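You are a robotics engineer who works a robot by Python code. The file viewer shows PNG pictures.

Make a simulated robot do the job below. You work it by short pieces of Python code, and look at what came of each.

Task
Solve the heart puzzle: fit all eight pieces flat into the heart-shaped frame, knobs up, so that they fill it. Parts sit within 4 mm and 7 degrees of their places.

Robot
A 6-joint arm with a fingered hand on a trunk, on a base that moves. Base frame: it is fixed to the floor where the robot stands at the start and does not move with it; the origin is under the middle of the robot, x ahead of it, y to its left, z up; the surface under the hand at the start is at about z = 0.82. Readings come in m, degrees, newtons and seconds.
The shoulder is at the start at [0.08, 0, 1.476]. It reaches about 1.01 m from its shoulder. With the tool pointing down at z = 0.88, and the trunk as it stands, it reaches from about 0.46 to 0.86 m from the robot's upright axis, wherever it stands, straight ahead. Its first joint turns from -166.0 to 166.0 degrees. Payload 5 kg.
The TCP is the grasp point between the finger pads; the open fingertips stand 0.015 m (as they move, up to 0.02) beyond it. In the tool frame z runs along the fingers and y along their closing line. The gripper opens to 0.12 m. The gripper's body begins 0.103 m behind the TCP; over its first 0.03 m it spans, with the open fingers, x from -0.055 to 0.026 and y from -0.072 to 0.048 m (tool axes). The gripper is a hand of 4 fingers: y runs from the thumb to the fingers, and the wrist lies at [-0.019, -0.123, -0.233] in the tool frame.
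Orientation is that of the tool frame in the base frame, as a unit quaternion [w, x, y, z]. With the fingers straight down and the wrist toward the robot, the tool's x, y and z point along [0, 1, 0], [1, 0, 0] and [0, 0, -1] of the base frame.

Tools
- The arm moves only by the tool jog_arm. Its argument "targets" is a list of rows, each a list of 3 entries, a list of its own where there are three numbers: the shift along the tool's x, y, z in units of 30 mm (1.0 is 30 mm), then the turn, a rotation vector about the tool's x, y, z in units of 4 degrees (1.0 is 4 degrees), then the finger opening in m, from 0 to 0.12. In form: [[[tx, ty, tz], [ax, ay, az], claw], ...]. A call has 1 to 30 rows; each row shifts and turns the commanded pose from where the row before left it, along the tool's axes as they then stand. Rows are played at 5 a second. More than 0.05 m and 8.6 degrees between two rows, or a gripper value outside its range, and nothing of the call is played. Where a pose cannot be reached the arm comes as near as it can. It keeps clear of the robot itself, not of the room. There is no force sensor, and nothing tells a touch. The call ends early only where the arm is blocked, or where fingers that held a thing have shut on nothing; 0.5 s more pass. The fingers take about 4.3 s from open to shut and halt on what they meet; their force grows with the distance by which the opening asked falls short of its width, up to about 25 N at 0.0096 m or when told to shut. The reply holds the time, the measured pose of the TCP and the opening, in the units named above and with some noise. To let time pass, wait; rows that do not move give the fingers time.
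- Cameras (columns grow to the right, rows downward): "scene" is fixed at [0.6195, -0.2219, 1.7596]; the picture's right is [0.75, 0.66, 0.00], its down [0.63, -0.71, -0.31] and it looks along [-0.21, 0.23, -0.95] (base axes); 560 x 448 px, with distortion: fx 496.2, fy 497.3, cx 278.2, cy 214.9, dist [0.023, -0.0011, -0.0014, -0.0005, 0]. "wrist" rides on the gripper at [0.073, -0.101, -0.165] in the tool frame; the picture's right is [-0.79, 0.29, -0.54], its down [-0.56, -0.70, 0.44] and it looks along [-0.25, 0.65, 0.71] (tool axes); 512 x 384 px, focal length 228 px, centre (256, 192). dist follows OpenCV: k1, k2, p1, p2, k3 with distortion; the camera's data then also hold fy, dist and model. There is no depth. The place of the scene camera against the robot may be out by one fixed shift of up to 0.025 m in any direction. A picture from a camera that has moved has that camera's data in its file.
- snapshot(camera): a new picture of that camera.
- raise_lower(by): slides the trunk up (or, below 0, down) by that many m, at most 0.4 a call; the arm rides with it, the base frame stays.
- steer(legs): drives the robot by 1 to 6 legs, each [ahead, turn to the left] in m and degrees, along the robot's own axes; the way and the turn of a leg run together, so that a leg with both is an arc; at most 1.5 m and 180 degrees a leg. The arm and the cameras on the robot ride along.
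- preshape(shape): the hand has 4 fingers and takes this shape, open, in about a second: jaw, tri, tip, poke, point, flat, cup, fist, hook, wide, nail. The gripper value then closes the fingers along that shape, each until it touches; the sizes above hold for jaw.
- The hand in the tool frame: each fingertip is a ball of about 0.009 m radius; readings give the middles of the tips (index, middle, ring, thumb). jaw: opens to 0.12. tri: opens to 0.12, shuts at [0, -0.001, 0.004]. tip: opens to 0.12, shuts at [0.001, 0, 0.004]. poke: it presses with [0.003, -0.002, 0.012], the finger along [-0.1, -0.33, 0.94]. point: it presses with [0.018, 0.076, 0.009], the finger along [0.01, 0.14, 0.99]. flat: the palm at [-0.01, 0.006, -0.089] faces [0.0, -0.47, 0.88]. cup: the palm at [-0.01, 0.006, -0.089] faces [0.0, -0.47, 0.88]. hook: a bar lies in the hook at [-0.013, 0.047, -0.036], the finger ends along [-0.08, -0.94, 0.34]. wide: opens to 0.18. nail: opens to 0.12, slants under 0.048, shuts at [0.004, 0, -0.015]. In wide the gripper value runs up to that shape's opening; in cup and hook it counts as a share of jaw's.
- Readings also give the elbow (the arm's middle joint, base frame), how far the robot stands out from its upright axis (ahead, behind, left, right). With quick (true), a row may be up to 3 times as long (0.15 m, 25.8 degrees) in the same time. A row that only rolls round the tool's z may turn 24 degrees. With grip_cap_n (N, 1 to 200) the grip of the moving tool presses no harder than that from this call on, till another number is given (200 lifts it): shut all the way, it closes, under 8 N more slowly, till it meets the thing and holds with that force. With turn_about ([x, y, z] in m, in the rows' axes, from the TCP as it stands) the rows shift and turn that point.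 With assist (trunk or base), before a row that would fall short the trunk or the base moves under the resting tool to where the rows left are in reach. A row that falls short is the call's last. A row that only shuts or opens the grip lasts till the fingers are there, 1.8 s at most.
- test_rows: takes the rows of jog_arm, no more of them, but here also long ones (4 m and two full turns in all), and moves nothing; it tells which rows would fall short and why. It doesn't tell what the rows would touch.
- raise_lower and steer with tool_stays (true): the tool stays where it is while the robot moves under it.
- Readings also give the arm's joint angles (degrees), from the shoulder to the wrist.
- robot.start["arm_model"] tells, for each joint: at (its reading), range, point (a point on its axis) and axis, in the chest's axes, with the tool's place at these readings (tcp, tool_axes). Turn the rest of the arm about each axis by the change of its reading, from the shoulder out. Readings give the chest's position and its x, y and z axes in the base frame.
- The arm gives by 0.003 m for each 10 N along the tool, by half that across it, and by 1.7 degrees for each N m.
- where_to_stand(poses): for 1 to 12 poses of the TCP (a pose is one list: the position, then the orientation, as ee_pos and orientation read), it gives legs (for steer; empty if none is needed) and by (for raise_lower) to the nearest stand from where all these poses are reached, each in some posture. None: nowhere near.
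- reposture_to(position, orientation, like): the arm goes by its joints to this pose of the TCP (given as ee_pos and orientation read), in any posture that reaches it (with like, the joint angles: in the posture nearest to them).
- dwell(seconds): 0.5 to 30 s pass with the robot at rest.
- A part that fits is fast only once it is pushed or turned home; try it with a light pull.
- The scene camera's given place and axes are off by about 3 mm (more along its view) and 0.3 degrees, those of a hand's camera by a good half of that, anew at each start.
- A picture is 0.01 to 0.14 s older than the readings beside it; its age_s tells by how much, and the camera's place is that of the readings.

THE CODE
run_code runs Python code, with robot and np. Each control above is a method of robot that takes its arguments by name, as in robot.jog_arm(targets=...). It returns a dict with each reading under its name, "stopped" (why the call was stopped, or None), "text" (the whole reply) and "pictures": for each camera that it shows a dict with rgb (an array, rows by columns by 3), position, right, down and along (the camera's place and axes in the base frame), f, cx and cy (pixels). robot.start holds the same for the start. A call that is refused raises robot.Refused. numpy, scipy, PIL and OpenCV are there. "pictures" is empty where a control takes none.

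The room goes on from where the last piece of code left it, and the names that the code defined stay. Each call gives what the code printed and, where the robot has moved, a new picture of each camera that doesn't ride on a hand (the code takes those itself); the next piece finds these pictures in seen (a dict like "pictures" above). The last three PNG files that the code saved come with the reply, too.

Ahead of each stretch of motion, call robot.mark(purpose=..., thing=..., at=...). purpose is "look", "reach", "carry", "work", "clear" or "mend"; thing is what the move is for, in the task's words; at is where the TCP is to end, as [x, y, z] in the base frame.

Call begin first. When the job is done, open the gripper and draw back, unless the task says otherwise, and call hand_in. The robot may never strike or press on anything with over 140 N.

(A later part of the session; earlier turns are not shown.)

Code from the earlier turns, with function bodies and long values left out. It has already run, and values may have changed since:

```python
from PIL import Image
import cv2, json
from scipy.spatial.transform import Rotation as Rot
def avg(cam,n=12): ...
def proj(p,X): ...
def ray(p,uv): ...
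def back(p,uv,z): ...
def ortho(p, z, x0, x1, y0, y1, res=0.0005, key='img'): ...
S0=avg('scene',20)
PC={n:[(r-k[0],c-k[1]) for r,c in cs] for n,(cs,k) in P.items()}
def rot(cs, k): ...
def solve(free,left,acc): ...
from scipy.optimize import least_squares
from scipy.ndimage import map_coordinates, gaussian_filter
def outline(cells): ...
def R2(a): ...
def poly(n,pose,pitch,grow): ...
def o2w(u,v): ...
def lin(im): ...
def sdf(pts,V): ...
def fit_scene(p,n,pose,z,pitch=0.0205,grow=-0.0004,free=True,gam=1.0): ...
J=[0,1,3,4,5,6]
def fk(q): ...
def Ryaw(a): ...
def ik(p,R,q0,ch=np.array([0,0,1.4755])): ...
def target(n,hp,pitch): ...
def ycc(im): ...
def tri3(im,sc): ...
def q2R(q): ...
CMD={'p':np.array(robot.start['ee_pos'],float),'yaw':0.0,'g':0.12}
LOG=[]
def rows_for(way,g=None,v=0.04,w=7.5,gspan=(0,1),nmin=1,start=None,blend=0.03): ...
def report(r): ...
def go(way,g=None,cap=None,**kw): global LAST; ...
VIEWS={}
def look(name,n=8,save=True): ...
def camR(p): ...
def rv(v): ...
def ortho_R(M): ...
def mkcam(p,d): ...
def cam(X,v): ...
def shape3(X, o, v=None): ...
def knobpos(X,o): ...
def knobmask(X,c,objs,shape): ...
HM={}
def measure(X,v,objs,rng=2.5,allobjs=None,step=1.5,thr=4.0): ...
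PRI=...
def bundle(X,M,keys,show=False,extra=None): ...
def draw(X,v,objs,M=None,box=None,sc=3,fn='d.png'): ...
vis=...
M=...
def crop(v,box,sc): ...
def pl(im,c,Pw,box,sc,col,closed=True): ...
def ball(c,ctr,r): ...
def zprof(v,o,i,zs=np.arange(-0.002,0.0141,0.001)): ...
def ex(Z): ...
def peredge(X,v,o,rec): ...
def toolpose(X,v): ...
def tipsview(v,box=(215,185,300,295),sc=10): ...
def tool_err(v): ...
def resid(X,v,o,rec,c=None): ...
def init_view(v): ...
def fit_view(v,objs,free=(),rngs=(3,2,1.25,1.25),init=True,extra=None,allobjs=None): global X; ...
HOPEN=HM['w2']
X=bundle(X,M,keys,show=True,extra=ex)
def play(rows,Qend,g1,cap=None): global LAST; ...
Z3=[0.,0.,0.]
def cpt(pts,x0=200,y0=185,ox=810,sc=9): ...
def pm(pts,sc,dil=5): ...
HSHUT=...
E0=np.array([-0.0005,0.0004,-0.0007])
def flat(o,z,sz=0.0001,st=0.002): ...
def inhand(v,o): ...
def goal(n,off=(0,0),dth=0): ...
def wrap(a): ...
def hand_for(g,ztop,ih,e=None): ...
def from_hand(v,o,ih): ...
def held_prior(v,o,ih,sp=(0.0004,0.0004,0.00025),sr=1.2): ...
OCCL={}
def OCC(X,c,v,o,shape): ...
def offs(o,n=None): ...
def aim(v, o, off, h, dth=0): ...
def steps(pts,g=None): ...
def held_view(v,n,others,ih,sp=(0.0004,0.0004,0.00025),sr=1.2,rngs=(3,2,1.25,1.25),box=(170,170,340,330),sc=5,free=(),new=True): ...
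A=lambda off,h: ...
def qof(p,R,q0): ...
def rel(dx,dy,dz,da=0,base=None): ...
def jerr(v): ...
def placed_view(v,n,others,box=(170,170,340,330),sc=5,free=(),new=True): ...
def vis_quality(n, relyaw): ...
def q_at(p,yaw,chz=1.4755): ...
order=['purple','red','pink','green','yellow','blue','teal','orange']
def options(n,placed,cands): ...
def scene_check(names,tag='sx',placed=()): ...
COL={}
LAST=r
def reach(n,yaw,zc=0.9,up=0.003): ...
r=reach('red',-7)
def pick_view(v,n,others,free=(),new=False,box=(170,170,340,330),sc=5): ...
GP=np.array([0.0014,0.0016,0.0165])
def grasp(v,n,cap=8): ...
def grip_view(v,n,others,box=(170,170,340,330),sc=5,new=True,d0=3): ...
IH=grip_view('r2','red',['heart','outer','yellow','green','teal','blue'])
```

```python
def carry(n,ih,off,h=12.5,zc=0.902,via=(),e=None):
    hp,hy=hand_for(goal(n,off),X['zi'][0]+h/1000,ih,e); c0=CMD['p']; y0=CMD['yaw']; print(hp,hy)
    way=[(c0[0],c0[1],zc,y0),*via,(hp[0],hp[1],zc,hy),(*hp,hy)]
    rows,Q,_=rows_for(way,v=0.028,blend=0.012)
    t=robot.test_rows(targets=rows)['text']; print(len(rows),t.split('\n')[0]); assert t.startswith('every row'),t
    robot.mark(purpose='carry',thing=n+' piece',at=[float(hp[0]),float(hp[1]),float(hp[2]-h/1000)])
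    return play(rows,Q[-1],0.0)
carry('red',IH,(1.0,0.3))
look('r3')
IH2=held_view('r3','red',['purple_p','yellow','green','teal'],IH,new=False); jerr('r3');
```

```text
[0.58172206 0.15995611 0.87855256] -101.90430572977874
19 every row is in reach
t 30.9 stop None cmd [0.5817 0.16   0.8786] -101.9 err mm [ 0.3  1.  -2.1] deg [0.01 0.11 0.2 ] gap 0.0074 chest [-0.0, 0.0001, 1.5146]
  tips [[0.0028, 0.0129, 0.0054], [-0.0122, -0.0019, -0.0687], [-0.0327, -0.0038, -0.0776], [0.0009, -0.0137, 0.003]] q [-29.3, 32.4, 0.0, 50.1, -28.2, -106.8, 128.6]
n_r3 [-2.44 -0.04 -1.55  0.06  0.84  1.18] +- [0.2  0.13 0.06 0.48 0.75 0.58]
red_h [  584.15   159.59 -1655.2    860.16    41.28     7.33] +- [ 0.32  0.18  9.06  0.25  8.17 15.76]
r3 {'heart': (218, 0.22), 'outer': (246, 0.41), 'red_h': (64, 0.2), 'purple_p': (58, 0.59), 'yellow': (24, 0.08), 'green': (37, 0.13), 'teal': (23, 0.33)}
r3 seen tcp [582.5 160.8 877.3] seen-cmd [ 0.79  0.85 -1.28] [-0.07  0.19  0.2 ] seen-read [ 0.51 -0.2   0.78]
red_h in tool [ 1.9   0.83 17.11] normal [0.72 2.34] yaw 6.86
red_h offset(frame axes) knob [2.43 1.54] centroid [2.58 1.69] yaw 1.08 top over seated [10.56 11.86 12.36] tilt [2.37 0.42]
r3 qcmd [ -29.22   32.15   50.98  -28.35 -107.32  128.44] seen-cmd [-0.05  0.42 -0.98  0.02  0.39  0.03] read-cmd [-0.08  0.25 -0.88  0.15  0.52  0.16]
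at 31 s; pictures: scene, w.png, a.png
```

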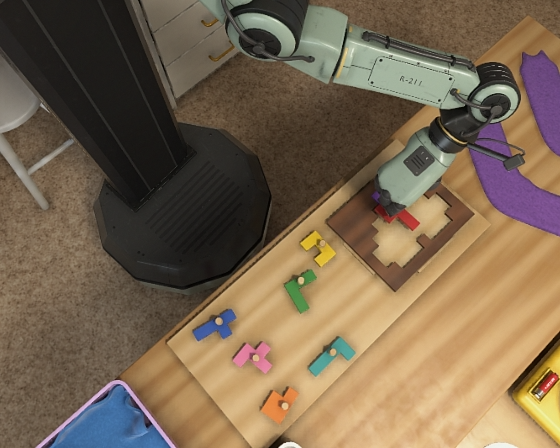

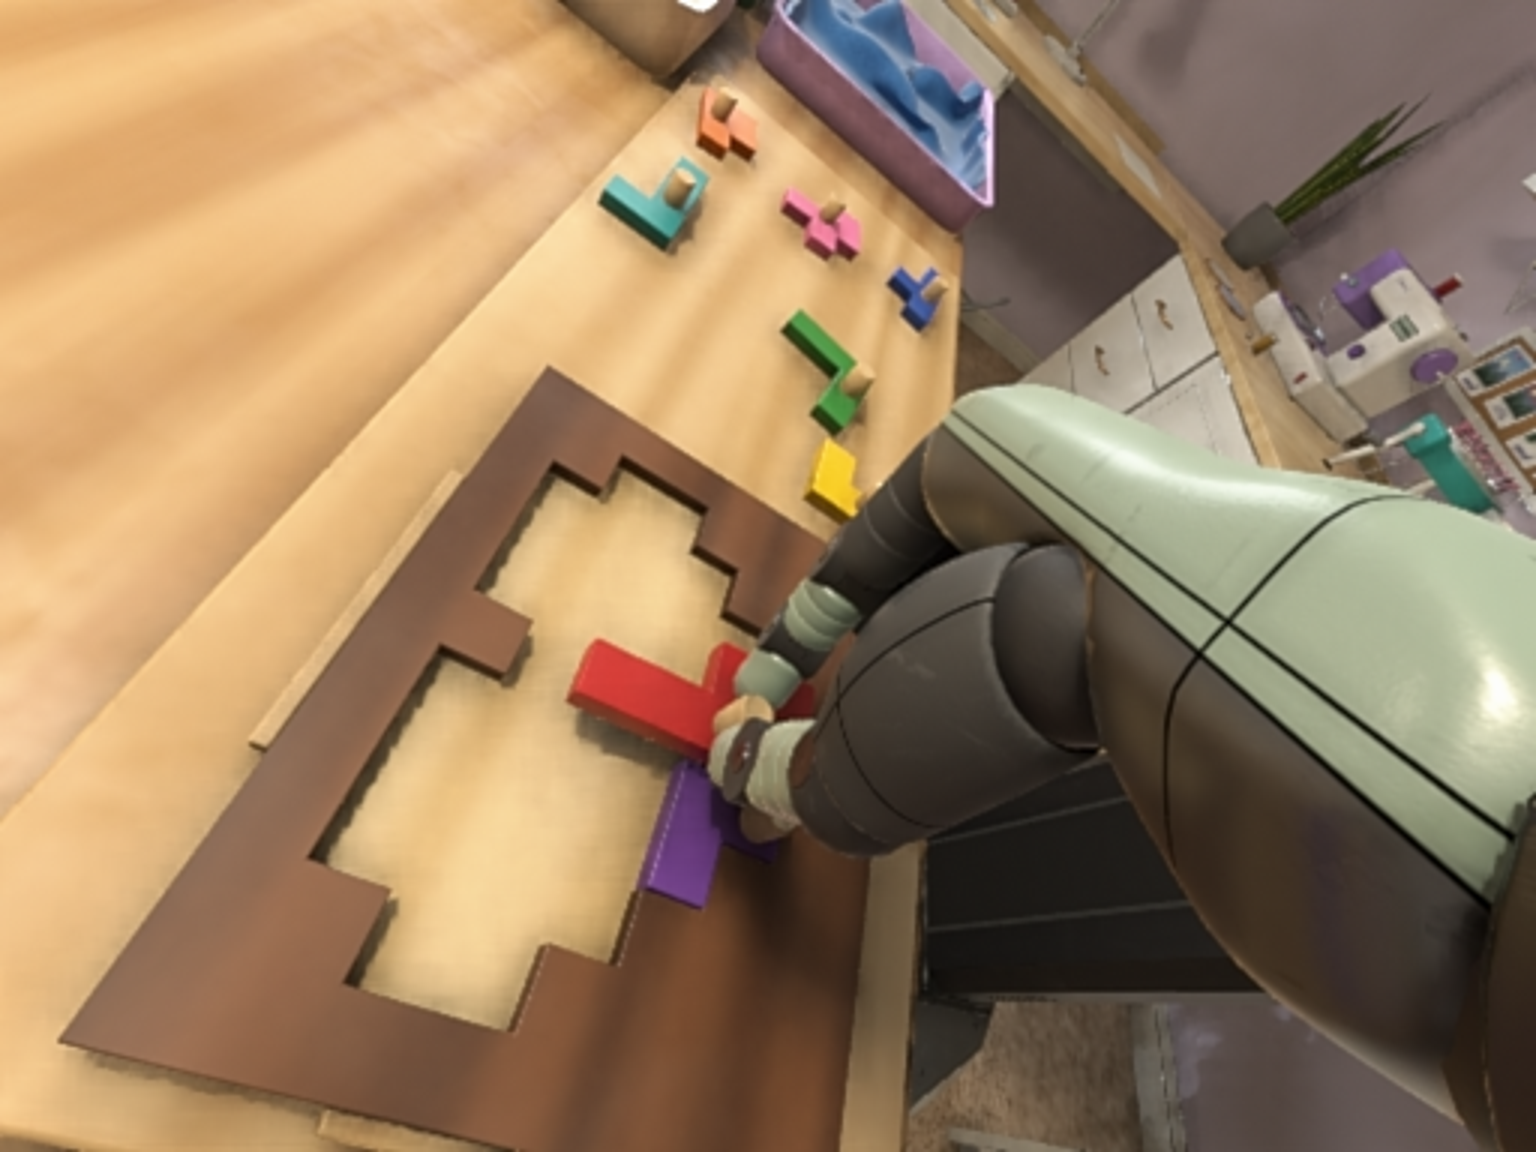

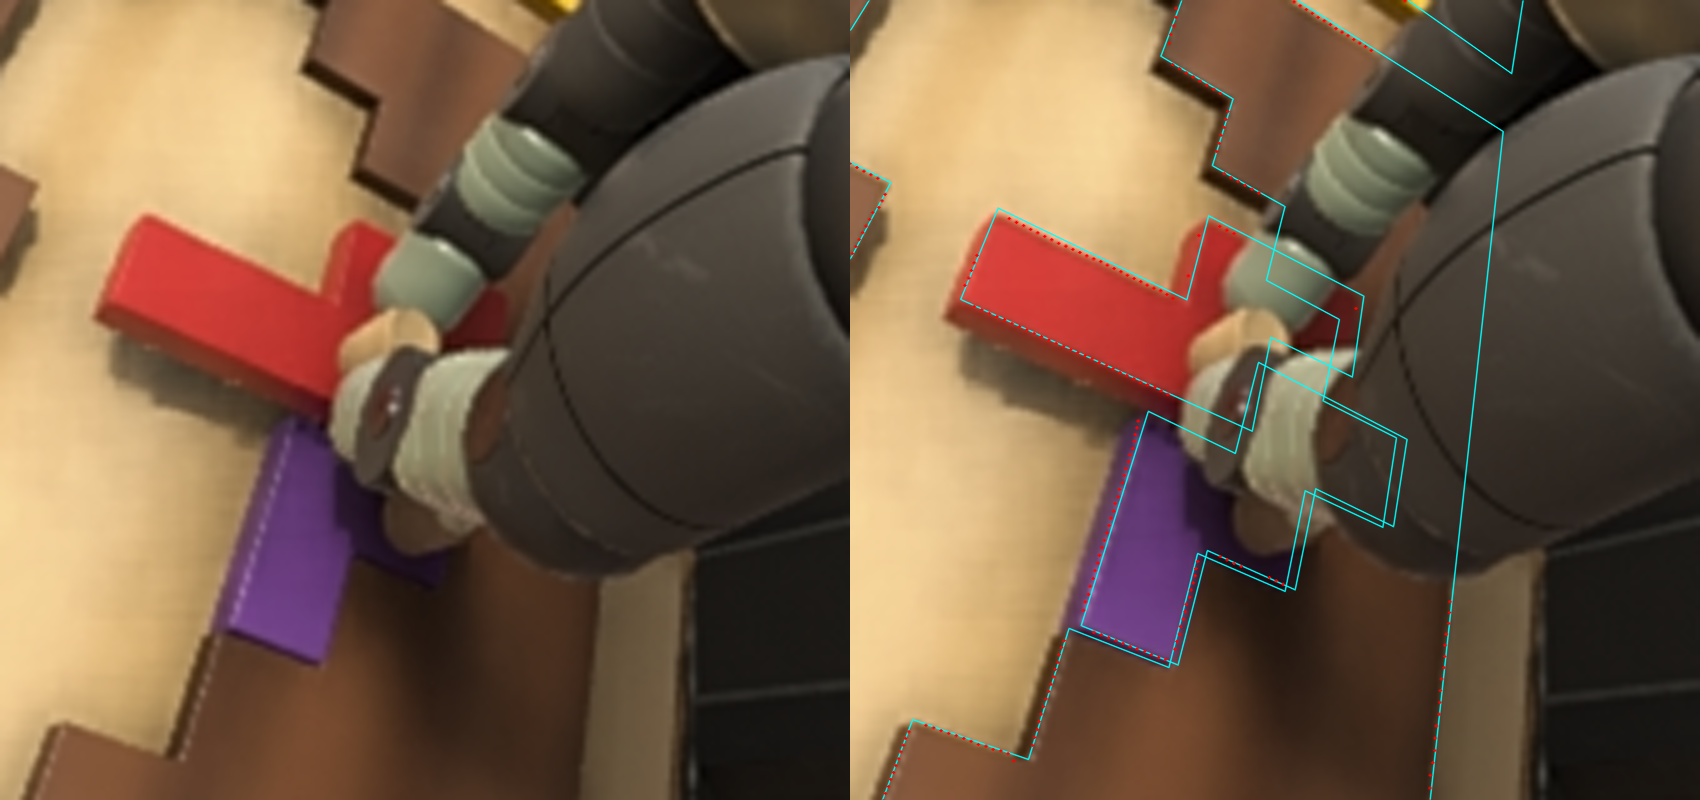

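```python
Xbak=dict(X)
MM={v:{o:r for o,r in M[v].items() if not o.endswith('_h') and not o.endswith('_g')} for v in ('s0','w0','w1','w2','w3','w5','w9','r1','r3')}
MM['r3'].update(measure(X,'r3',['pink','orange','blue'],rng=1.5))
X['outer']=X['outer'][:2]
k2=['pitch','gh','gp','zp','outer','scene','bias','rho','purple_p']+['n_'+v for v in MM if v!='s0']+list(PC)
PRI['n_']=[.003]*3+[np.radians(.5)]*3
def ex2(Z): return np.r_[(Z['pitch']-0.02)/0.00001,Z['purple_p'][4:]/0.001]
Z=bundle(X,MM,k2,show=True,extra=ex2)
for v in MM: print(v,{o:(len(r),round(float(np.std(resid(Z,v,o,r))),2)) for o,r in MM[v].items()})
for o in ('purple_p','heart','outer'): peredge(Z,'r3',o,MM['r3'][o])
Image.fromarray(np.hstack([crop('r2',(180,200,280,310),8),crop('r3',(180,200,280,310),8)])).save('a.png')
```

```text
pitch [20.] +- [0.01]
gh [-0.07] +- [0.06]
gp [-0.34] +- [0.06]
zp [842.38] +- [0.22]
outer [ 90.02 110.17] +- [0.08 0.08]
scene [ 0.24  7.03 12.94  6.75  2.65 -1.1 ] +- [2.19 2.47 1.07 2.6  2.36 0.8 ]
bias [  39.93 -101.07] +- [46.87 16.06]
rho [1.52 1.01] +- [0.36 0.32]
purple_p [ 563.41  180.6  -106.62  847.4     0.07    0.05] +- [0.09 0.13 4.64 0.24 1.   1.  ]
n_w0 [-0.92  0.31  0.54  0.3   2.54 -0.42] +- [0.7  0.94 0.79 1.77 1.53 0.71]
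n_w1 [-1.12 -0.38 -0.39  1.16 -0.31 -0.91] +- [0.27 0.29 0.27 0.86 0.79 0.4 ]
n_w2 [ 1.39  0.06 -0.63 -1.54 -1.56 -0.48] +- [0.22 0.17 0.2  0.72 0.9  0.29]
n_w3 [-0.29 -0.27  0.04 -1.21  1.16  0.35] +- [0.17 0.14 0.19 0.45 0.51 0.25]
n_w5 [-0.44 -1.02 -0.5  -0.51  2.97  0.73] +- [0.41 0.29 0.23 0.97 1.47 0.38]
n_w9 [-0.9   0.42 -0.87 -0.42  2.3   0.87] +- [0.4  0.27 0.23 0.96 1.51 0.38]
n_r1 [-0.78  0.71 -0.68  0.36  1.67  1.19] +- [0.29 0.2  0.25 0.59 0.78 0.47]
n_r3 [-3.12  0.05 -1.67  0.81  3.4  -0.08] +- [0.2  0.15 0.19 0.48 0.79 0.57]
yellow [ 522.41   16.55 -146.03] +- [0.07 0.1  1.21]
green [ 537.36  -62.66 -320.23] +- [0.08 0.16 1.69]
red [ 464.62 -116.09  -36.89] +- [0.16 0.22 3.18]
blue [ 475.45 -214.19 -298.9 ] +- [0.36 0.38 9.53]
pink [ 567.3  -216.81   30.15] +- [0.2  0.29 6.21]
teal [ 660.44 -120.35  -90.75] +- [0.11 0.22 2.26]
orange [ 655.29 -241.06  139.62] +- [0.15 0.32 5.05]
purple [590.71 -35.99 362.16] +- [0.08 0.14 1.93]
s0 {'heart': (80, 0.13), 'outer': (194, 0.26), 'yellow': (24, 0.07), 'green': (27, 0.23), 'red': (24, 0.11), 'blue': (27, 0.21), 'pink': (41, 0.17), 'teal': (31, 0.14), 'orange': (31, 0.6)}
w0 {'heart': (21, 0.2), 'outer': (71, 0.1), 'yellow': (34, 0.1), 'green': (33, 0.12), 'pink': (17, 0.35), 'teal': (21, 0.11), 'orange': (11, 0.18)}
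w1 {'heart': (212, 0.13), 'outer': (260, 0.09), 'yellow': (63, 0.12), 'green': (36, 0.14), 'teal': (57, 0.09), 'orange': (21, 0.11)}
w2 {'heart': (307, 0.16), 'outer': (174, 0.14), 'yellow': (66, 0.16), 'teal': (73, 0.07), 'green': (12, 0.27), 'orange': (14, 0.08), 'purple': (146, 0.22)}
w3 {'heart': (392, 0.16), 'outer': (228, 0.16), 'yellow': (179, 0.15), 'green': (114, 0.16), 'purple': (42, 0.19), 'teal': (17, 0.1), 'orange': (65, 0.14), 'pink': (44, 0.27)}
w5 {'heart': (140, 0.29), 'outer': (190, 0.13), 'yellow': (70, 0.15), 'green': (29, 0.19)}
w9 {'heart': (104, 0.15), 'outer': (185, 0.12), 'purple_p': (50, 0.13), 'yellow': (68, 0.15), 'green': (10, 0.1)}
r1 {'red': (80, 0.14), 'heart': (125, 0.14), 'outer': (138, 0.11), 'yellow': (122, 0.14), 'green': (87, 0.36), 'teal': (48, 0.12), 'blue': (33, 0.07)}
r3 {'heart': (218, 0.2), 'outer': (246, 0.36), 'purple_p': (58, 0.14), 'yellow': (24, 0.14), 'green': (37, 0.11), 'teal': (23, 0.1), 'pink': (20, 0.3), 'orange': (16, 0.27), 'blue': (10, 0.06)}
   purple_p 3 27 side 3.6 grad -20 res -0.00 sd 0.16
   purple_p 4 11 side 2.8 grad -34 res -0.07 sd 0.06
   purple_p 5 13 side -4.3 grad -15 res 0.09 sd 0.12
   purple_p 6 7 side 3.3 grad -5 res 0.08 sd 0.09
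   heart 5 15 side 3.8 grad -27 res -0.16 sd 0.09
   heart 6 13 side -1.8 grad 36 res 0.05 sd 0.31
   heart 7 19 side 3.2 grad -29 res 0.03 sd 0.05
   heart 8 36 side -0.6 grad 44 res -0.07 sd 0.20
   heart 9 21 side -1.0 grad -27 res 0.17 sd 0.23
   heart 10 17 side -2.0 grad 24 res -0.01 sd 0.20
   heart 12 13 side 4.3 grad -49 res 0.08 sd 0.05
   heart 13 11 side -0.8 grad -6 res 0.16 sd 0.28
   heart 14 12 side -4.7 grad 39 res -0.10 sd 0.09
   heart 16 10 side 5.3 grad -51 res -0.01 sd 0.03
   heart 17 6 side -0.6 grad -35 res 0.01 sd 0.11
   heart 18 20 side 5.2 grad -45 res 0.02 sd 0.04
   heart 19 5 side 2.0 grad -17 res 0.19 sd 0.38
   heart 20 8 side 4.9 grad -48 res 0.02 sd 0.03
   heart 21 6 side 2.7 grad -34 res -0.01 sd 0.09
   heart 22 6 side 4.7 grad -35 res 0.06 sd 0.04
   outer 0 68 side -5.2 grad 65 res 0.09 sd 0.04
   outer 1 100 side -1.5 grad 54 res -0.08 sd 0.42
   outer 2 43 side -1.3 grad 28 res -0.36 sd 0.41
   outer 3 35 side -5.9 grad 30 res -0.15 sd 0.16
at 31 s; pictures: a.png
```

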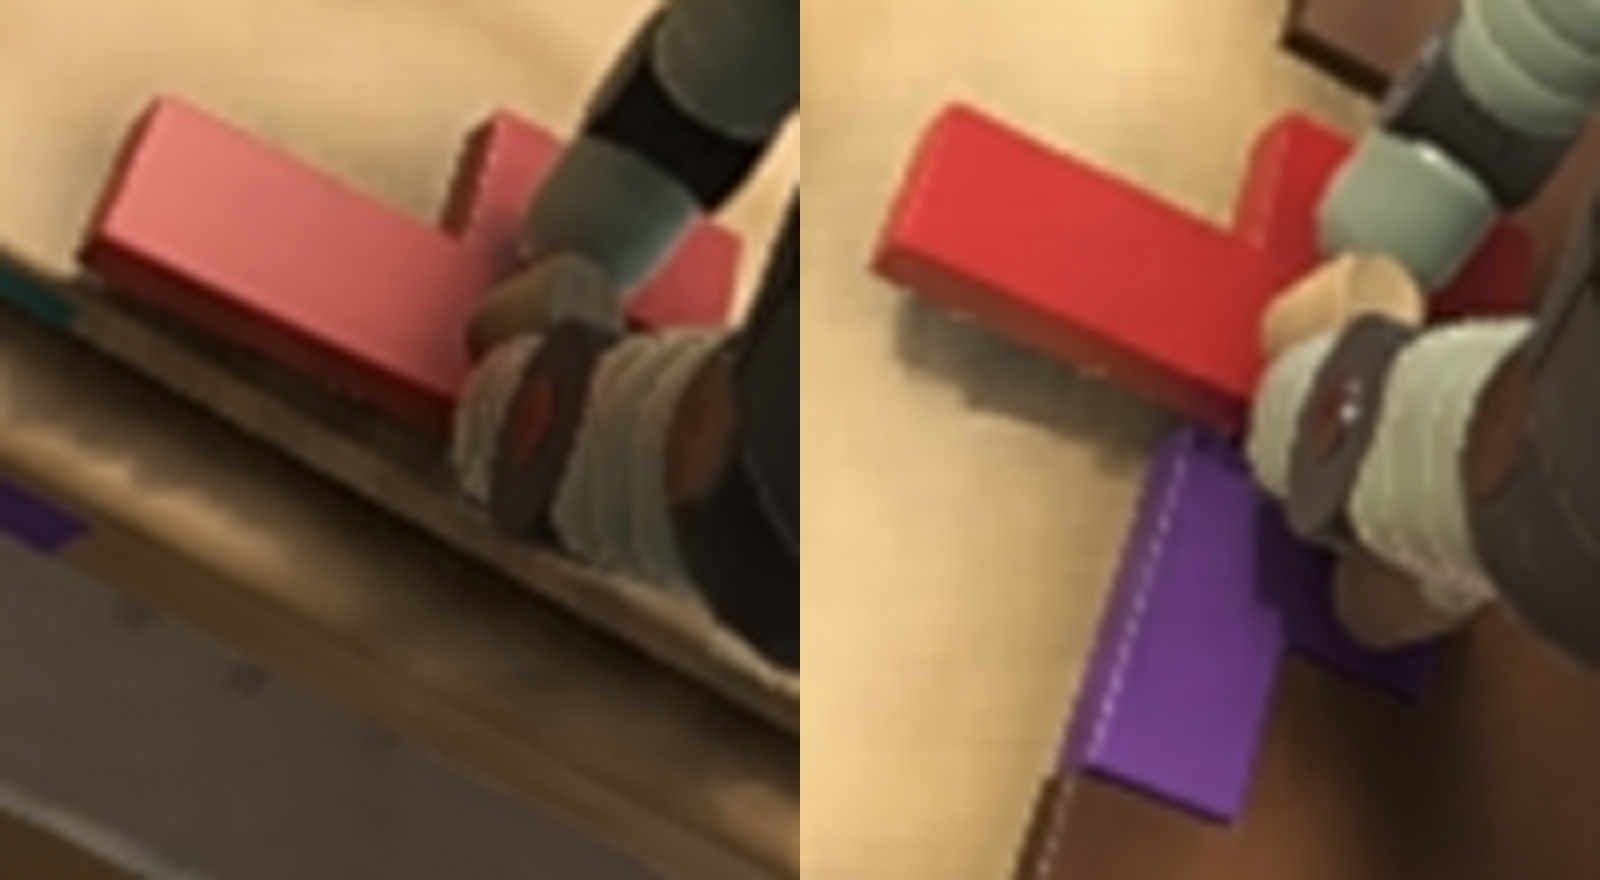

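```python
X=Z; X['zi']=np.array([X['purple_p'][3]]); X['th']=np.array([0.0085])
from scipy.ndimage import spline_filter
GAM=1.0
def measure(X,v,objs,rng=2.5,allobjs=None,step=1.5,thr=4.0,bottom=True):
    p=VIEWS[v]; c=cam(X,v)
    if p.get('gam')!=GAM:
        p['Y']=ycc(p['img'])[...,0].astype(float); p['Ys']=spline_filter((p['Y']/255)**GAM); p['gam']=GAM
    Y=p['Y']; m=knobmask(X,c,allobjs or objs,Y.shape)
    if v in HM: m=m|HM[v]
    out={}; ts=np.arange(-rng-1,rng+1.01,0.125)
    for o in objs:
        V=shape3(X,o); B=np.roll(V,-1,0); rec=[]; fr=o in('heart','outer')
        mo=m|OCC(X,c,v,o,Y.shape); dn=-upvec(X,o)*(0.007 if fr else X['th'][0])
        if o.endswith('_p'): dn=dn*0.6
        for i,(a0,b0) in enumerate(zip(V,B)):
          for bot in ((0,1) if bottom and not fr and not o.endswith('_p') and v[0]!='s' else (0,)):
            a=a0+bot*dn; b=b0+bot*dn
            if bot and o.endswith('_h') and min(a[2],b[2])<X['zi'][0]-0.0008: continue
            if min((a-c['position'])@c['along'],(b-c['position'])@c['along'])<0.03: continue
            L=np.linalg.norm(proj(c,a)-proj(c,b))
            if L<5: continue
            k=max(1,int(min(L-4,150)/step)); s=(2+(np.arange(k)+.5)/k*(L-4))/L
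            Pw=a+s[:,None]*(b-a); uv=proj(c,Pw); tg=proj(c,Pw+(b-a)*1e-3)-uv; tg/=np.linalg.norm(tg,axis=1)[:,None]
            nw=np.cross(b-a,[0,0,1]); nw/=np.linalg.norm(nw)
            nn=np.c_[tg[:,1],-tg[:,0]]; nn*=np.sign(((proj(c,Pw+nw*1e-4)-uv)*nn).sum(1))[:,None]
            side=((proj(c,Pw+dn)-uv)*nn).sum(1)
            ok=(uv[:,0]>4)&(uv[:,0]<Y.shape[1]-5)&(uv[:,1]>4)&(uv[:,1]<Y.shape[0]-5)
            ok[ok]=mo[np.round(uv[ok,1]).astype(int),np.round(uv[ok,0]).astype(int)]==0
            if bot: ok&=side>2.5
            if not ok.any(): continue
            s,uv,tg,nn,side=s[ok],uv[ok],tg[ok],nn[ok],side[ok]
            G=uv[:,None,None,:]+ts[None,:,None,None]*nn[:,None,None,:]+np.array([-.7,0,.7])[None,None,:,None]*tg[:,None,None,:]
            pr=map_coordinates(p['Ys'],[G[...,1],G[...,0]],order=3,prefilter=False,mode='mirror').mean(2)
            g=pr[:,8:]-pr[:,:-8]; tt=ts[4:-4]; ps=255*np.maximum(pr,0)**(1/GAM); gs=ps[:,8:]-ps[:,:-8]; n0=len(rec)
            for j in range(len(s)):
                if (-0.5 if v[0]!='s' else 0)<side[j]<1.3: continue
                gg=-g[j] if side[j]>0 and not bot else (g[j] if bot else np.abs(g[j]))
                pk=np.where((gg[1:-1]>gg[:-2])&(gg[1:-1]>=gg[2:])&(gg[1:-1]>0)&(np.abs(gs[j,1:-1])>thr))[0]+1
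                if not len(pk): continue
                q=pk[np.argmax(np.abs(gs[j,pk])*np.exp(-tt[pk]**2/(2*(rng*0.6)**2)))]
                d=tt[q]+0.125*0.5*(gg[q-1]-gg[q+1])/(gg[q-1]-2*gg[q]+gg[q+1])
                wt=min(1,abs(gs[j,q])/22)*(0.6 if bot else 1)
                if v[0]=='s' and nw[0]<-0.45: wt*=0.25
                if -2<side[j]<2.2 and v[0]!='s': wt*=0.6
                rec.append([i+100*bot,s[j],*(uv[j]+d*nn[j]),*nn[j],wt,side[j],gs[j,q]])
            for r_ in rec[n0:]: r_[6]*=min(1,np.sqrt(15/(len(rec)-n0)))
        if rec: out[o]=np.array(rec)
    return out
def upvec(X,o):
    x=X[o]; return rv([x[4],x[5],0])[:,2] if len(x)==6 else np.array([0,0,1.])
def resid(X,v,o,rec,c=None):
    c=c or cam(X,v); V=shape3(X,o); i=rec[:,0].astype(int); bot=i>=100; i=i%100; A=V[i]; B=np.roll(V,-1,0)[i]
    Pw=A+rec[:,1:2]*(B-A); d=B-A; n=np.c_[d[:,1],-d[:,0],0*d[:,0]]; n/=np.linalg.norm(n,axis=1)[:,None]
    w=c['position']-Pw; wn=(w*n).sum(1)
    al=np.where(wn<0,np.minimum(np.arctan2(w[:,2],-wn),1.15),0.95)
    rho=X['rho'][1 if o in('heart','outer') else 0]
    Pw=Pw+np.where(bot[:,None],-upvec(X,o)*X['th'][0],rho*((np.sin(al)-1)[:,None]*n+(np.cos(al)-1)[:,None]*np.array([0,0,1.])))
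    e=((proj(c,Pw)-rec[:,2:4])*rec[:,4:6]).sum(1)
    return e+X['bias'][0 if v[0]=='s' else 1]*np.sign(rec[:,8])
res={}
for GAM in (1.0,1.6,2.2):
    Z=dict(X); M2={v:measure(Z,v,list(MM[v]),rng=1.25) for v in MM}
    Z=bundle(Z,M2,k2+['th'],extra=ex2)
    e=np.concatenate([resid(Z,v,o,r)[r[:,6]>0.5] for v in M2 if v!='s0' for o,r in M2[v].items()])
    print(GAM,len(e),np.median(np.abs(e)).round(4),{k:np.round(Z[k]*1000,2) for k in ('gh','gp','zp','outer','bias','rho','th','purple_p')}); res[GAM]=(Z,M2)
```

```text
1.0 3424 0.0766 {'gh': array([0.04]), 'gp': array([-0.45]), 'zp': array([842.37]), 'outer': array([ 89.98, 110.06]), 'bias': array([  32.06, -171.07]), 'rho': array([1.13, 0.31]), 'th': array([9.65]), 'purple_p': array([ 563.36,  180.69, -111.89,  847.5 ,    0.03,    0.04])}
1.6 3420 0.0791 {'gh': array([0.09]), 'gp': array([-0.5]), 'zp': array([842.43]), 'outer': array([ 89.91, 110.05]), 'bias': array([  39.13, -115.34]), 'rho': array([1.1 , 0.29]), 'th': array([9.81]), 'purple_p': array([ 563.37,  180.74, -109.8 ,  847.52,    0.04,    0.04])}
2.2 3416 0.0828 {'gh': array([0.11]), 'gp': array([-0.52]), 'zp': array([842.47]), 'outer': array([ 89.87, 110.05]), 'bias': array([ 52.13, -68.42]), 'rho': array([1.12, 0.3 ]), 'th': array([9.92]), 'purple_p': array([ 563.38,  180.79, -108.86,  847.54,    0.04,    0.05])}
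at 31 s; pictures: none, as the robot has not moved
```

```python
GAM=1.6; X,M2=res[1.6]; TH=0.0098; X['zi']=np.array([0.8475])
offs('purple_p')
IH=grip_view('r2','red',['heart','outer','yellow','green','teal','blue'],new=False,d0=1)
IH2=held_view('r3','red',['purple_p','yellow','green','teal','pink','blue','orange'],IH,new=False,sr=2); jerr('r3'); peredge(X,'r3','red_h',M['r3']['red_h'])
```

```text
purple_p offset(frame axes) knob [-0.3   0.08] centroid [-0.33  0.06] yaw -0.38 top over seated [0.02 0.02 0.02] tilt [0. 0.]
n_r2 [-0.28  1.01  0.13  0.29  3.53  1.03] +- [0.19 0.14 0.14 0.59 0.67 0.26]
red_g [ 464.28 -115.48  -16.79  842.42    0.18    0.22] +- [0.19 0.17 5.54 0.1  1.98 1.97]
r2 {'red_g': (85, 0.2), 'heart': (125, 0.19), 'outer': (136, 0.13), 'yellow': (156, 0.46), 'green': (101, 0.24), 'teal': (79, 0.14), 'blue': (68, 0.09)}
moved on closing [-0.43  0.39  1.18]
r2 seen tcp [ 463.  -117.1  859.1] seen-cmd [-1.39 -0.03 -0.1 ] [-0.15 -0.27 -0.18] seen-read [ 0.64 -0.71  1.64]
r2 qcmd [ 24.98 -13.12 106.74  12.57 -58.62 -21.15] seen-cmd [ 0.03 -0.37  0.2  -0.06  0.51  0.05] read-cmd [ 0.12 -0.28 -0.24  0.03  0.82 -0.05]
red_g in tool [ 1.81  0.94 16.72] normal [-0.13  0.3 ] yaw 6.22
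n_r3 [-3.23 -0.25 -1.76 -0.4   4.31 -0.96] +- [0.21 0.16 0.14 0.58 0.86 0.66]
red_h [  584.44   159.88 -1645.3    860.75    42.57    -6.16] +- [ 0.28  0.21  8.09  0.28  9.71 13.61]
r3 {'heart': (180, 0.18), 'outer': (246, 0.42), 'red_h': (82, 0.3), 'purple_p': (55, 0.14), 'yellow': (36, 0.23), 'green': (54, 0.09), 'teal': (38, 0.05), 'pink': (30, 0.35), 'blue': (16, 0.09), 'orange': (25, 0.21)}
r3 seen tcp [582.6 160.8 877.5] seen-cmd [ 0.92  0.88 -1.06] [-0.08  0.43  0.19] seen-read [ 0.64 -0.16  0.99]
red_h in tool [ 2.07  0.52 16.73] normal [-0.25  2.63] yaw 7.47
red_h offset(frame axes) knob [2.82 1.92] centroid [3.04 2.15] yaw 1.64 top over seated [11.89 13.25 13.8 ] tilt [ 2.44 -0.35]
r3 qcmd [ -29.22   32.15   50.98  -28.35 -107.32  128.44] seen-cmd [ 0.    0.63 -1.33  0.1   0.35 -0.05] read-cmd [-0.08  0.25 -0.88  0.15  0.52  0.16]
   red_h 2 2 side -5.0 grad 7 res 0.04 sd 0.00
   red_h 3 3 side -5.6 grad 28 res 0.08 sd 0.02
   red_h 4 2 side 3.9 grad -5 res -0.73 sd 0.00
   red_h 5 25 side -5.6 grad 52 res 0.01 sd 0.11
   red_h 6 5 side 2.3 grad -8 res -0.56 sd 0.06
   red_h 7 28 side 5.2 grad -23 res 0.02 sd 0.07
   red_h 104 7 side 3.6 grad 36 res -0.05 sd 0.11
   red_h 107 10 side 4.9 grad 18 res 0.23 sd 0.59
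at 31 s; pictures: a.png
```

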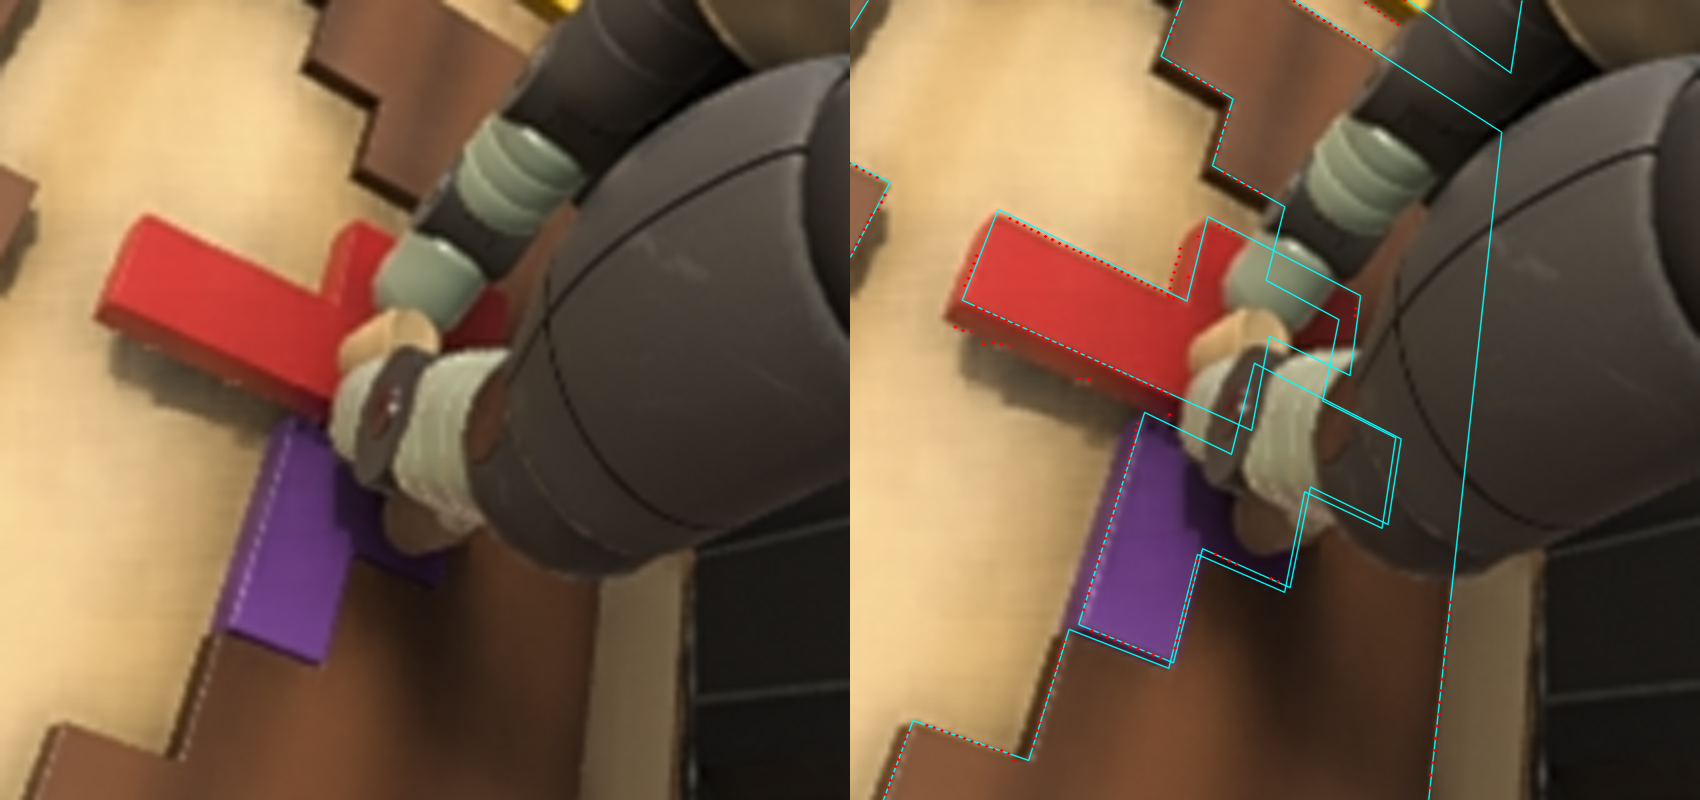

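```python
CMD['tilt']=np.zeros(2)
def RS(s): return Ryaw(s[3])@rv(np.radians([s[4],s[5],0]))
def state(c=None):
    c=c or CMD; return np.array([*c['p'],c['yaw'],*c.get('tilt',(0,0))],float)
def to_state(p,R,yaw0):
    f=lambda a: cv2.Rodrigues(RS([0,0,0,*a]).T@R)[0].ravel()
    return np.r_[p,least_squares(f,[yaw0,0,0]).x]
def row(a,b,g):
    Ra=RS(a); return [[float(x) for x in Ra.T@(b[:3]-a[:3])/0.03],[float(x) for x in Rot.from_matrix(Ra.T@RS(b)).as_rotvec(degrees=True)/4],float(g)]
def full(q): q=np.array(q,float); return q if len(q)==6 else np.r_[q,CMD['tilt']]
def steps(pts,g=None):
    rows=[]; cur=state()
    for q in pts: q=full(q); rows.append(row(cur,q,CMD['g'] if g is None else g)); cur=q
    return rows,cur
def rows_for(way,g=None,v=0.04,w=7.5,nmin=1,blend=0.03):
    W=np.array([state()]+[full(x) for x in way]); pts=[W[0]]
    for i in range(1,len(W)-1):
        a,b,c=W[i-1],W[i],W[i+1]; la=np.linalg.norm((b-a)[:3]); lc=np.linalg.norm((c-b)[:3])
        A=b+(a-b)*min(0.45,blend/max(la,1e-6)); C=b+(c-b)*min(0.45,blend/max(lc,1e-6))
        for t in np.linspace(0,1,9): pts.append((1-t)**2*A+2*t*(1-t)*b+t*t*C)
    pts.append(W[-1]); pts=np.array(pts); d=np.diff(pts,axis=0)
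    cost=np.maximum(np.linalg.norm(d[:,:3]*[1,1,1.8 if v>0.02 else 1],axis=1)/v,np.linalg.norm(d[:,3:],axis=1)/w)+1e-9; s=np.r_[0,np.cumsum(cost)]
    n=max(nmin,1)
    while True:
        k=np.arange(n); sp=np.minimum(1,np.minimum(k+1,n-k)/2.6)
        if sp.sum()>=s[-1]: break
        n+=1
    ss=np.r_[0,np.cumsum(sp)]/sp.sum()*s[-1]; Q=np.stack([np.interp(ss,s,pts[:,j]) for j in range(6)],1); g1=CMD['g'] if g is None else g
    return [row(Q[i],Q[i+1],g1) for i in range(n)],Q,g1
def report(r):
    R=q2R(r['orientation']); e=Rot.from_matrix(R@RS(state()).T).as_rotvec(degrees=True)
    print('t',r['clock'],'stop',r['stopped'],'cmd',np.round(state(),4),'err mm',np.round((np.array(r['ee_pos'])-CMD['p'])*1000,1),'deg',np.round(e,2),'gap',r['finger_gap'],'chest',r['chest position'])
    print('  tips',r['fingertips'][0],r['fingertips'][3],'q',r['joint angles'])
def play(rows,Qend,g1,cap=None):
    global LAST
    assert len(rows)<=30,len(rows)
    r=robot.jog_arm(targets=rows,**({} if cap is None else {'grip_cap_n':cap}))
    CMD.update(p=np.array(Qend[:3],float),yaw=float(Qend[3]),tilt=np.array(Qend[4:6]),g=g1); CMD['R']=RS(state()); LAST=r; LOG.append((dict(CMD),{k:v for k,v in r.items() if k!='pictures'})); report(r); return r
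def go(way,g=None,cap=None,**kw):
    rows,Q,g1=rows_for(way,g,**kw); t=robot.test_rows(targets=rows)['text']; assert t.startswith('every row'),t
    return play(rows,Q[-1],g1,cap)
def tool_err(v):
    p,R=toolpose(X,v); cm=VIEWS[v]['cmd']; e=p-cm['p']; a=Rot.from_matrix(R@RS(state(cm)).T).as_rotvec(degrees=True)
    print(v,'seen tcp',np.round(p*1000,1),'seen-cmd',np.round(e*1000,2),np.round(a,2)); return e
def jerr(v):
    V=VIEWS[v]; q0=np.array(V['read']['joint angles'])[J]; ch=np.array([0,0,V['read']['chest position'][2]])
    qc=ik(V['cmd']['p'],RS(state(V['cmd'])),q0,ch)[0]; qs=ik(*toolpose(X,v),q0,ch)[0]
    print(v,'qcmd',np.round(qc,2),'seen-cmd',np.round(qs-qc,2),'read-cmd',np.round(q0-qc,2))
def aim(v,o,off,h,dth=0,lev=1.0):
    n=o.split('_')[0]; g=goal(n,off,dth); x=X[o]; cm=VIEWS[v]['cmd']; p,R=toolpose(X,v)
    Rp=rv([x[4],x[5],0])@rv([0,0,x[2]]); Rg=rv([x[4]*(1-lev),x[5]*(1-lev),0])@rv([0,0,g[2]]); D=Rg@Rp.T
    b=knobpos(X,o)-Rp[:,2]*TH; pn=np.array([g[0],g[1],X['zi'][0]-TH+h/1000])-D@(b-p)
    return to_state(cm['p']+pn-p,D@RS(state(cm)),cm['yaw'])
def rel(dx,dy,dz,da=0,base=None):
    s=state() if base is None else np.array(base); s=s.copy(); s[:2]+=R2(X['heart'][2])@[dx/1000,dy/1000]; s[2]+=dz/1000; s[3]+=da; return s
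s1=aim('r3','red_h',(1.0,0.3),11.0,dth=0.1,lev=0.9); s0=state(); print(s1-s0)
rows,q=steps([s0+(s1-s0)*0.5,s1]); play(rows,q,0.0)
OT=['purple_p','yellow','green','teal','pink','blue','orange']
IH3=held_view('r4','red',OT,IH2,sp=(.0002,.0002,.0001),sr=0.5); jerr('r4')
```

```text
[-0.00178086 -0.00036392 -0.00228573 -1.54212871 -2.21404324  0.13544034]
t 31.5 stop None cmd [   0.5799    0.1596    0.8763 -103.4464   -2.214     0.1354] err mm [-0.9 -0.1 -1.3] deg [ 0.15 -0.03 -0.22] gap 0.0074 chest [-0.0, 0.0003, 1.5146]
  tips [0.0028, 0.0129, 0.0054] [0.0009, -0.0137, 0.003] q [-29.7, 34.2, 0.0, 45.6, -28.6, -106.6, 131.8]
n_r4 [-2.44 -2.11 -1.49  0.77  3.84 -0.85] +- [0.2  0.15 0.12 0.54 0.83 0.65]
red_h [  583.04   158.41 -1678.28   858.48     8.18    -7.14] +- [0.18 0.15 4.74 0.16 6.17 6.68]
r4 {'heart': (227, 0.18), 'outer': (232, 0.39), 'red_h': (79, 0.26), 'purple_p': (57, 0.17), 'yellow': (42, 0.32), 'green': (53, 0.14), 'teal': (40, 0.06), 'pink': (29, 0.35), 'blue': (16, 0.05), 'orange': (25, 0.22)}
r4 seen tcp [581.3 160.  875.2] seen-cmd [ 1.32  0.45 -1.09] [ 0.13  0.08 -0.22]
red_h in tool [ 2.11  0.56 16.73] normal [-0.26  2.66] yaw 7.52
red_h offset(frame axes) knob [ 1.62 -0.02] centroid [ 1.59 -0.06] yaw -0.25 top over seated [10.53 10.98 11.37] tilt [ 0.47 -0.41]
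r4 qcmd [ -29.77   34.11   46.25  -28.93 -107.21  131.26] seen-cmd [ 0.11  0.49 -1.03  0.27  0.43  0.34] read-cmd [ 0.07  0.09 -0.65  0.33  0.61  0.54]
at 32 s; pictures: scene, a.png
```

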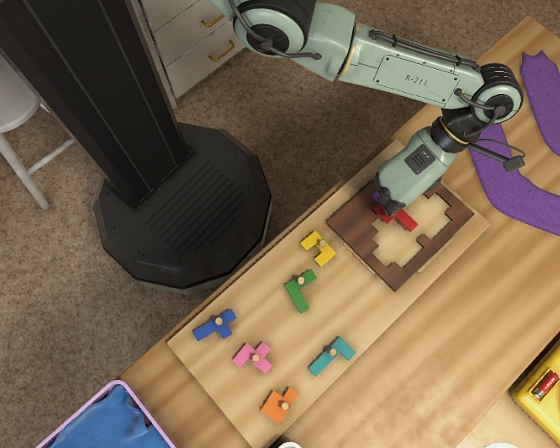

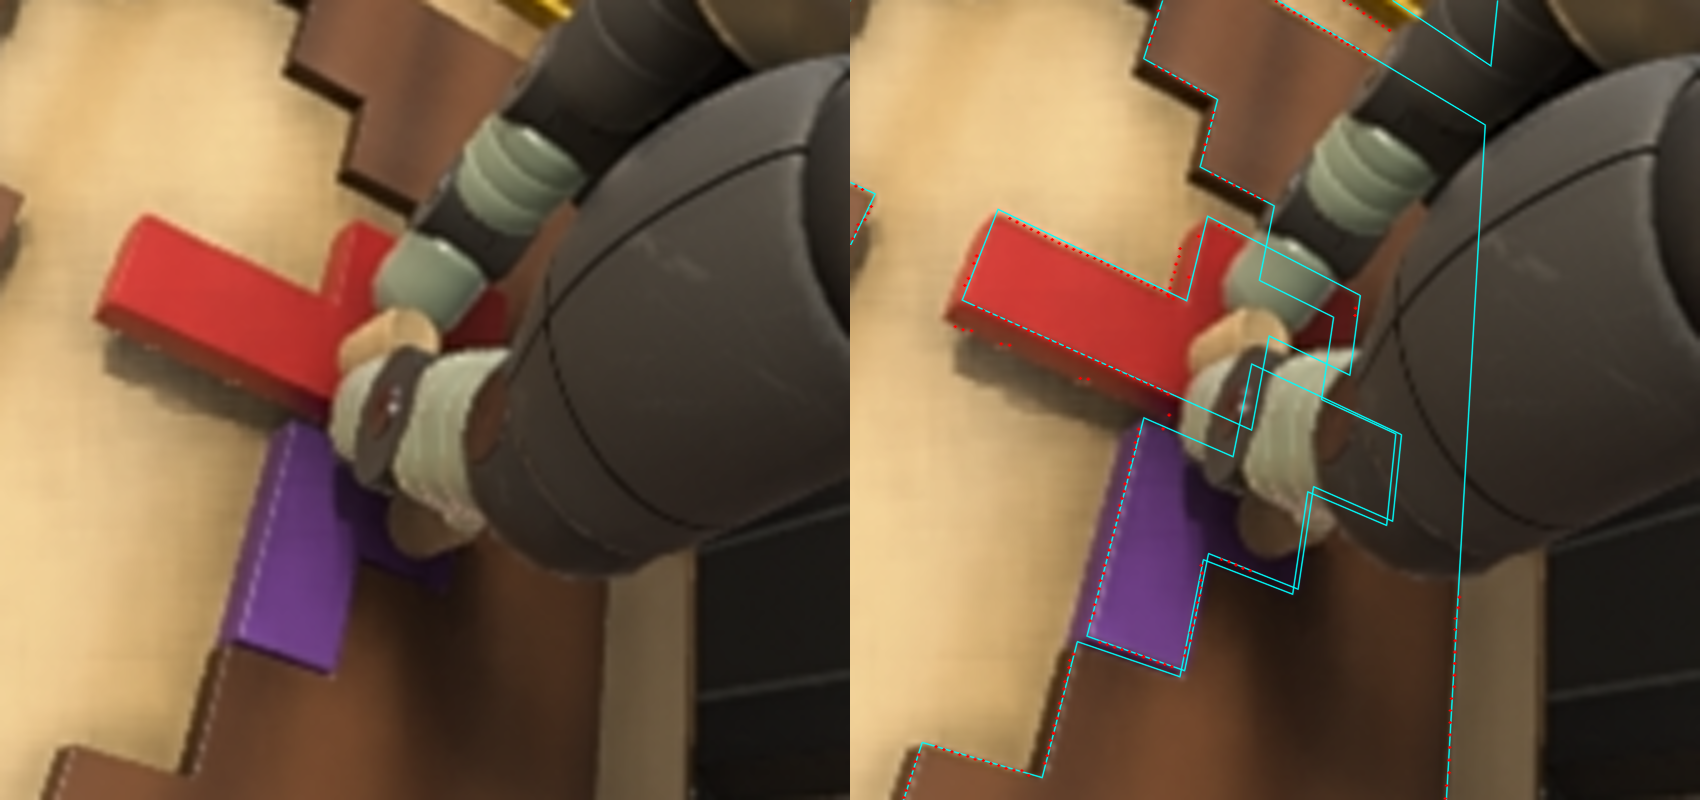

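```python
rows,q=steps([rel(-0.1,0.25,-1.5),rel(-0.3,0.3,-3.5),rel(-0.5,0.3,-6)]); play(rows,q,0.0)
IH4=held_view('r5','red',OT,IH3,sp=(.0003,.0003,.0003),sr=1); jerr('r5')
```

```text
t 32.6 stop None cmd [   0.5795    0.1599    0.8703 -103.4464   -2.214     0.1354] err mm [-0.6 -0.6 -2.8] deg [ 0.26 -0.04 -0.11] gap 0.0074 chest [-0.0004, -0.0001, 1.5146]
  tips [0.0028, 0.0129, 0.0054] [0.0009, -0.0137, 0.003] q [-29.7, 34.6, 0.0, 43.7, -28.3, -105.3, 132.4]
n_r5 [-3.39 -0.78 -1.05 -0.53  5.28  0.52] +- [0.2  0.15 0.11 0.55 0.84 0.66]
red_h [  582.25   157.84 -1677.38   852.       8.34    -6.71] +- [ 0.34  0.21  9.07  0.3   8.71 14.64]
r5 {'heart': (233, 0.2), 'outer': (229, 0.36), 'red_h': (64, 0.31), 'purple_p': (57, 0.15), 'yellow': (41, 0.21), 'green': (54, 0.29), 'teal': (40, 0.07), 'pink': (30, 0.25), 'blue': (16, 0.1), 'orange': (24, 0.15)}
r5 seen tcp [580.4 159.5 868.7] seen-cmd [ 0.96 -0.43 -1.56] [ 0.2   0.19 -0.17]
red_h in tool [ 2.19  0.6  16.73] normal [-0.36  2.62] yaw 7.51
red_h offset(frame axes) knob [ 0.89 -0.67] centroid [ 0.87 -0.7 ] yaw -0.2 top over seated [4.07 4.5  4.88] tilt [ 0.48 -0.38]
r5 qcmd [ -29.83   34.49   44.51  -28.71 -106.05  131.99] seen-cmd [ 0.21  0.4  -0.92  0.29  0.44  0.14] read-cmd [ 0.13  0.11 -0.81  0.41  0.75  0.41]
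at 33 s; pictures: scene, a.png
```

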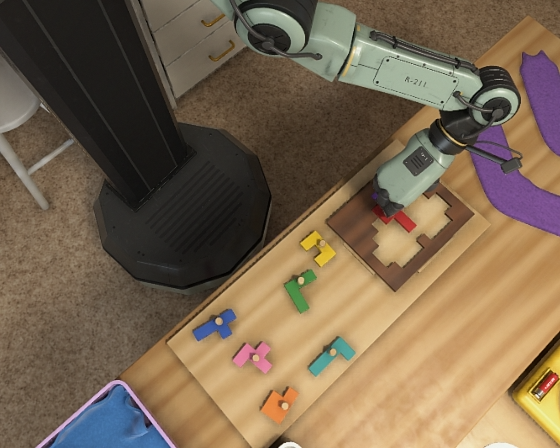

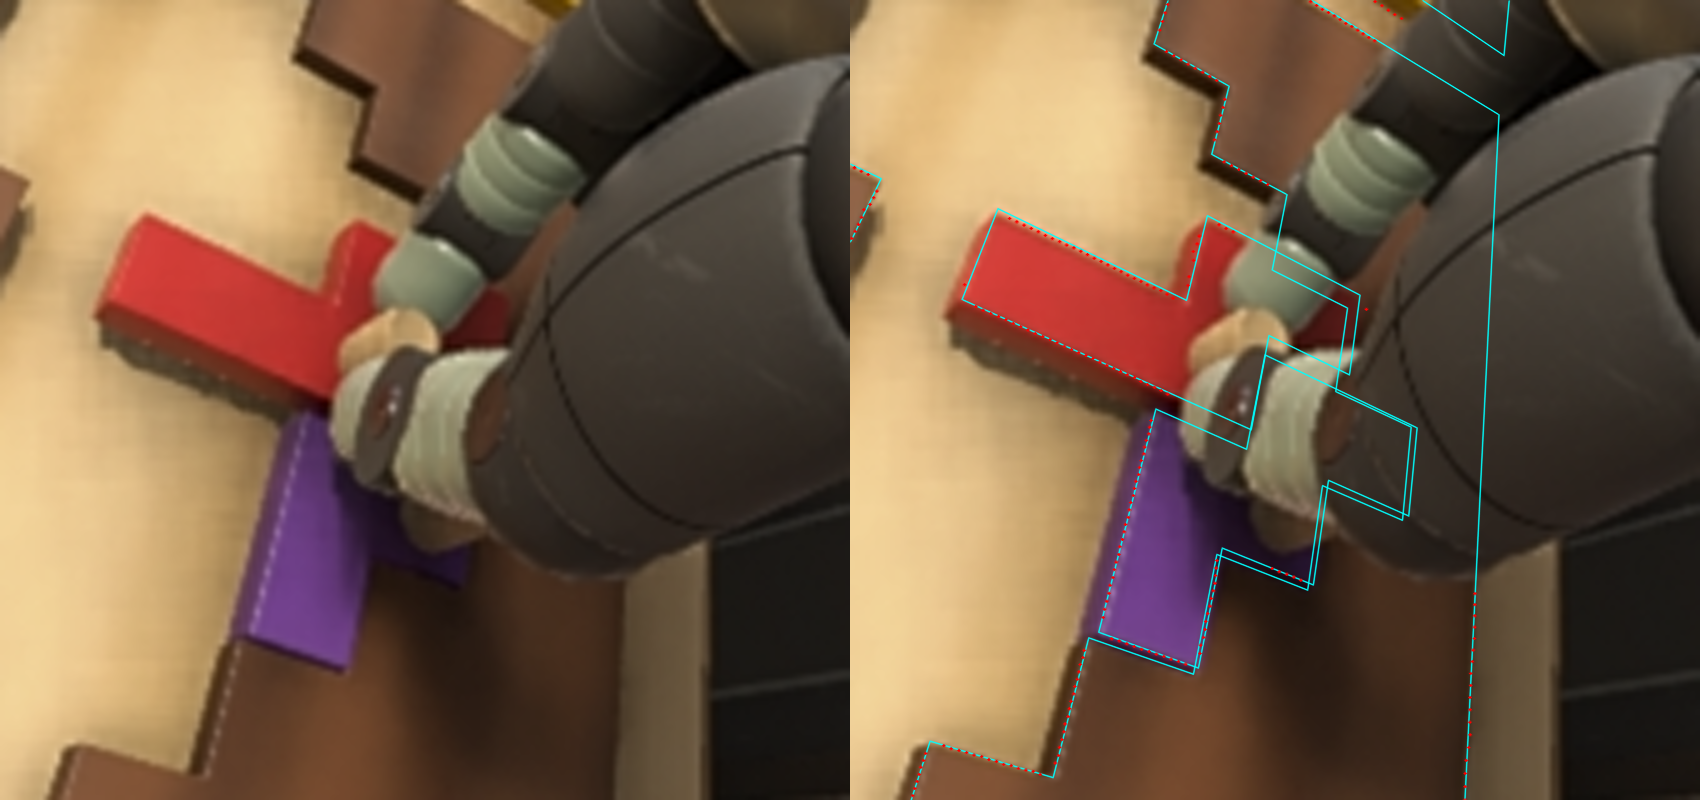

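```python
rows,q=steps([rel(-0.4,0.3,-1.8),rel(-0.9,0.5,-3.4),rel(-1.2,0.55,-4.4)]); play(rows,q,0.0)
IH5=held_view('r6','red',OT,IH4,sp=(.0003,.0003,.0003),sr=1); jerr('r6')
```

```text
t 33.6 stop None cmd [   0.5783    0.1606    0.8659 -103.4464   -2.214     0.1354] err mm [-1.3 -0.1 -1.9] deg [ 0.25 -0.16 -0.1 ] gap 0.0074 chest [-0.0004, -0.0002, 1.5146]
  tips [0.0028, 0.0129, 0.0054] [0.0009, -0.0137, 0.003] q [-29.9, 34.8, 0.0, 42.7, -28.2, -104.7, 132.9]
n_r6 [-3.09 -1.24 -0.86  1.56  3.7   1.84] +- [0.19 0.14 0.11 0.53 0.81 0.66]
red_h [  581.3    158.92 -1675.84   848.31     5.62    -6.75] +- [ 0.28  0.2   8.13  0.3   8.63 12.99]
r6 {'heart': (233, 0.18), 'outer': (234, 0.4), 'red_h': (70, 0.18), 'purple_p': (54, 0.16), 'yellow': (41, 0.19), 'green': (54, 0.13), 'teal': (41, 0.1), 'pink': (27, 0.3), 'blue': (16, 0.07), 'orange': (24, 0.26)}
r6 seen tcp [579.4 160.7 865. ] seen-cmd [ 1.03  0.06 -0.84] [ 0.2   0.18 -0.2 ]
red_h in tool [ 2.32  0.64 16.75] normal [-0.39  2.47] yaw 7.63
red_h offset(frame axes) knob [-0.16  0.28] centroid [-0.18  0.27] yaw -0.11 top over seated [0.45 0.81 1.18] tilt [ 0.32 -0.39]
r6 qcmd [ -29.94   34.69   43.38  -28.53 -105.28  132.56] seen-cmd [ 0.17  0.43 -0.86  0.3   0.34  0.16] read-cmd [ 0.04  0.11 -0.68  0.33  0.58  0.34]
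at 34 s; pictures: scene, a.png
```

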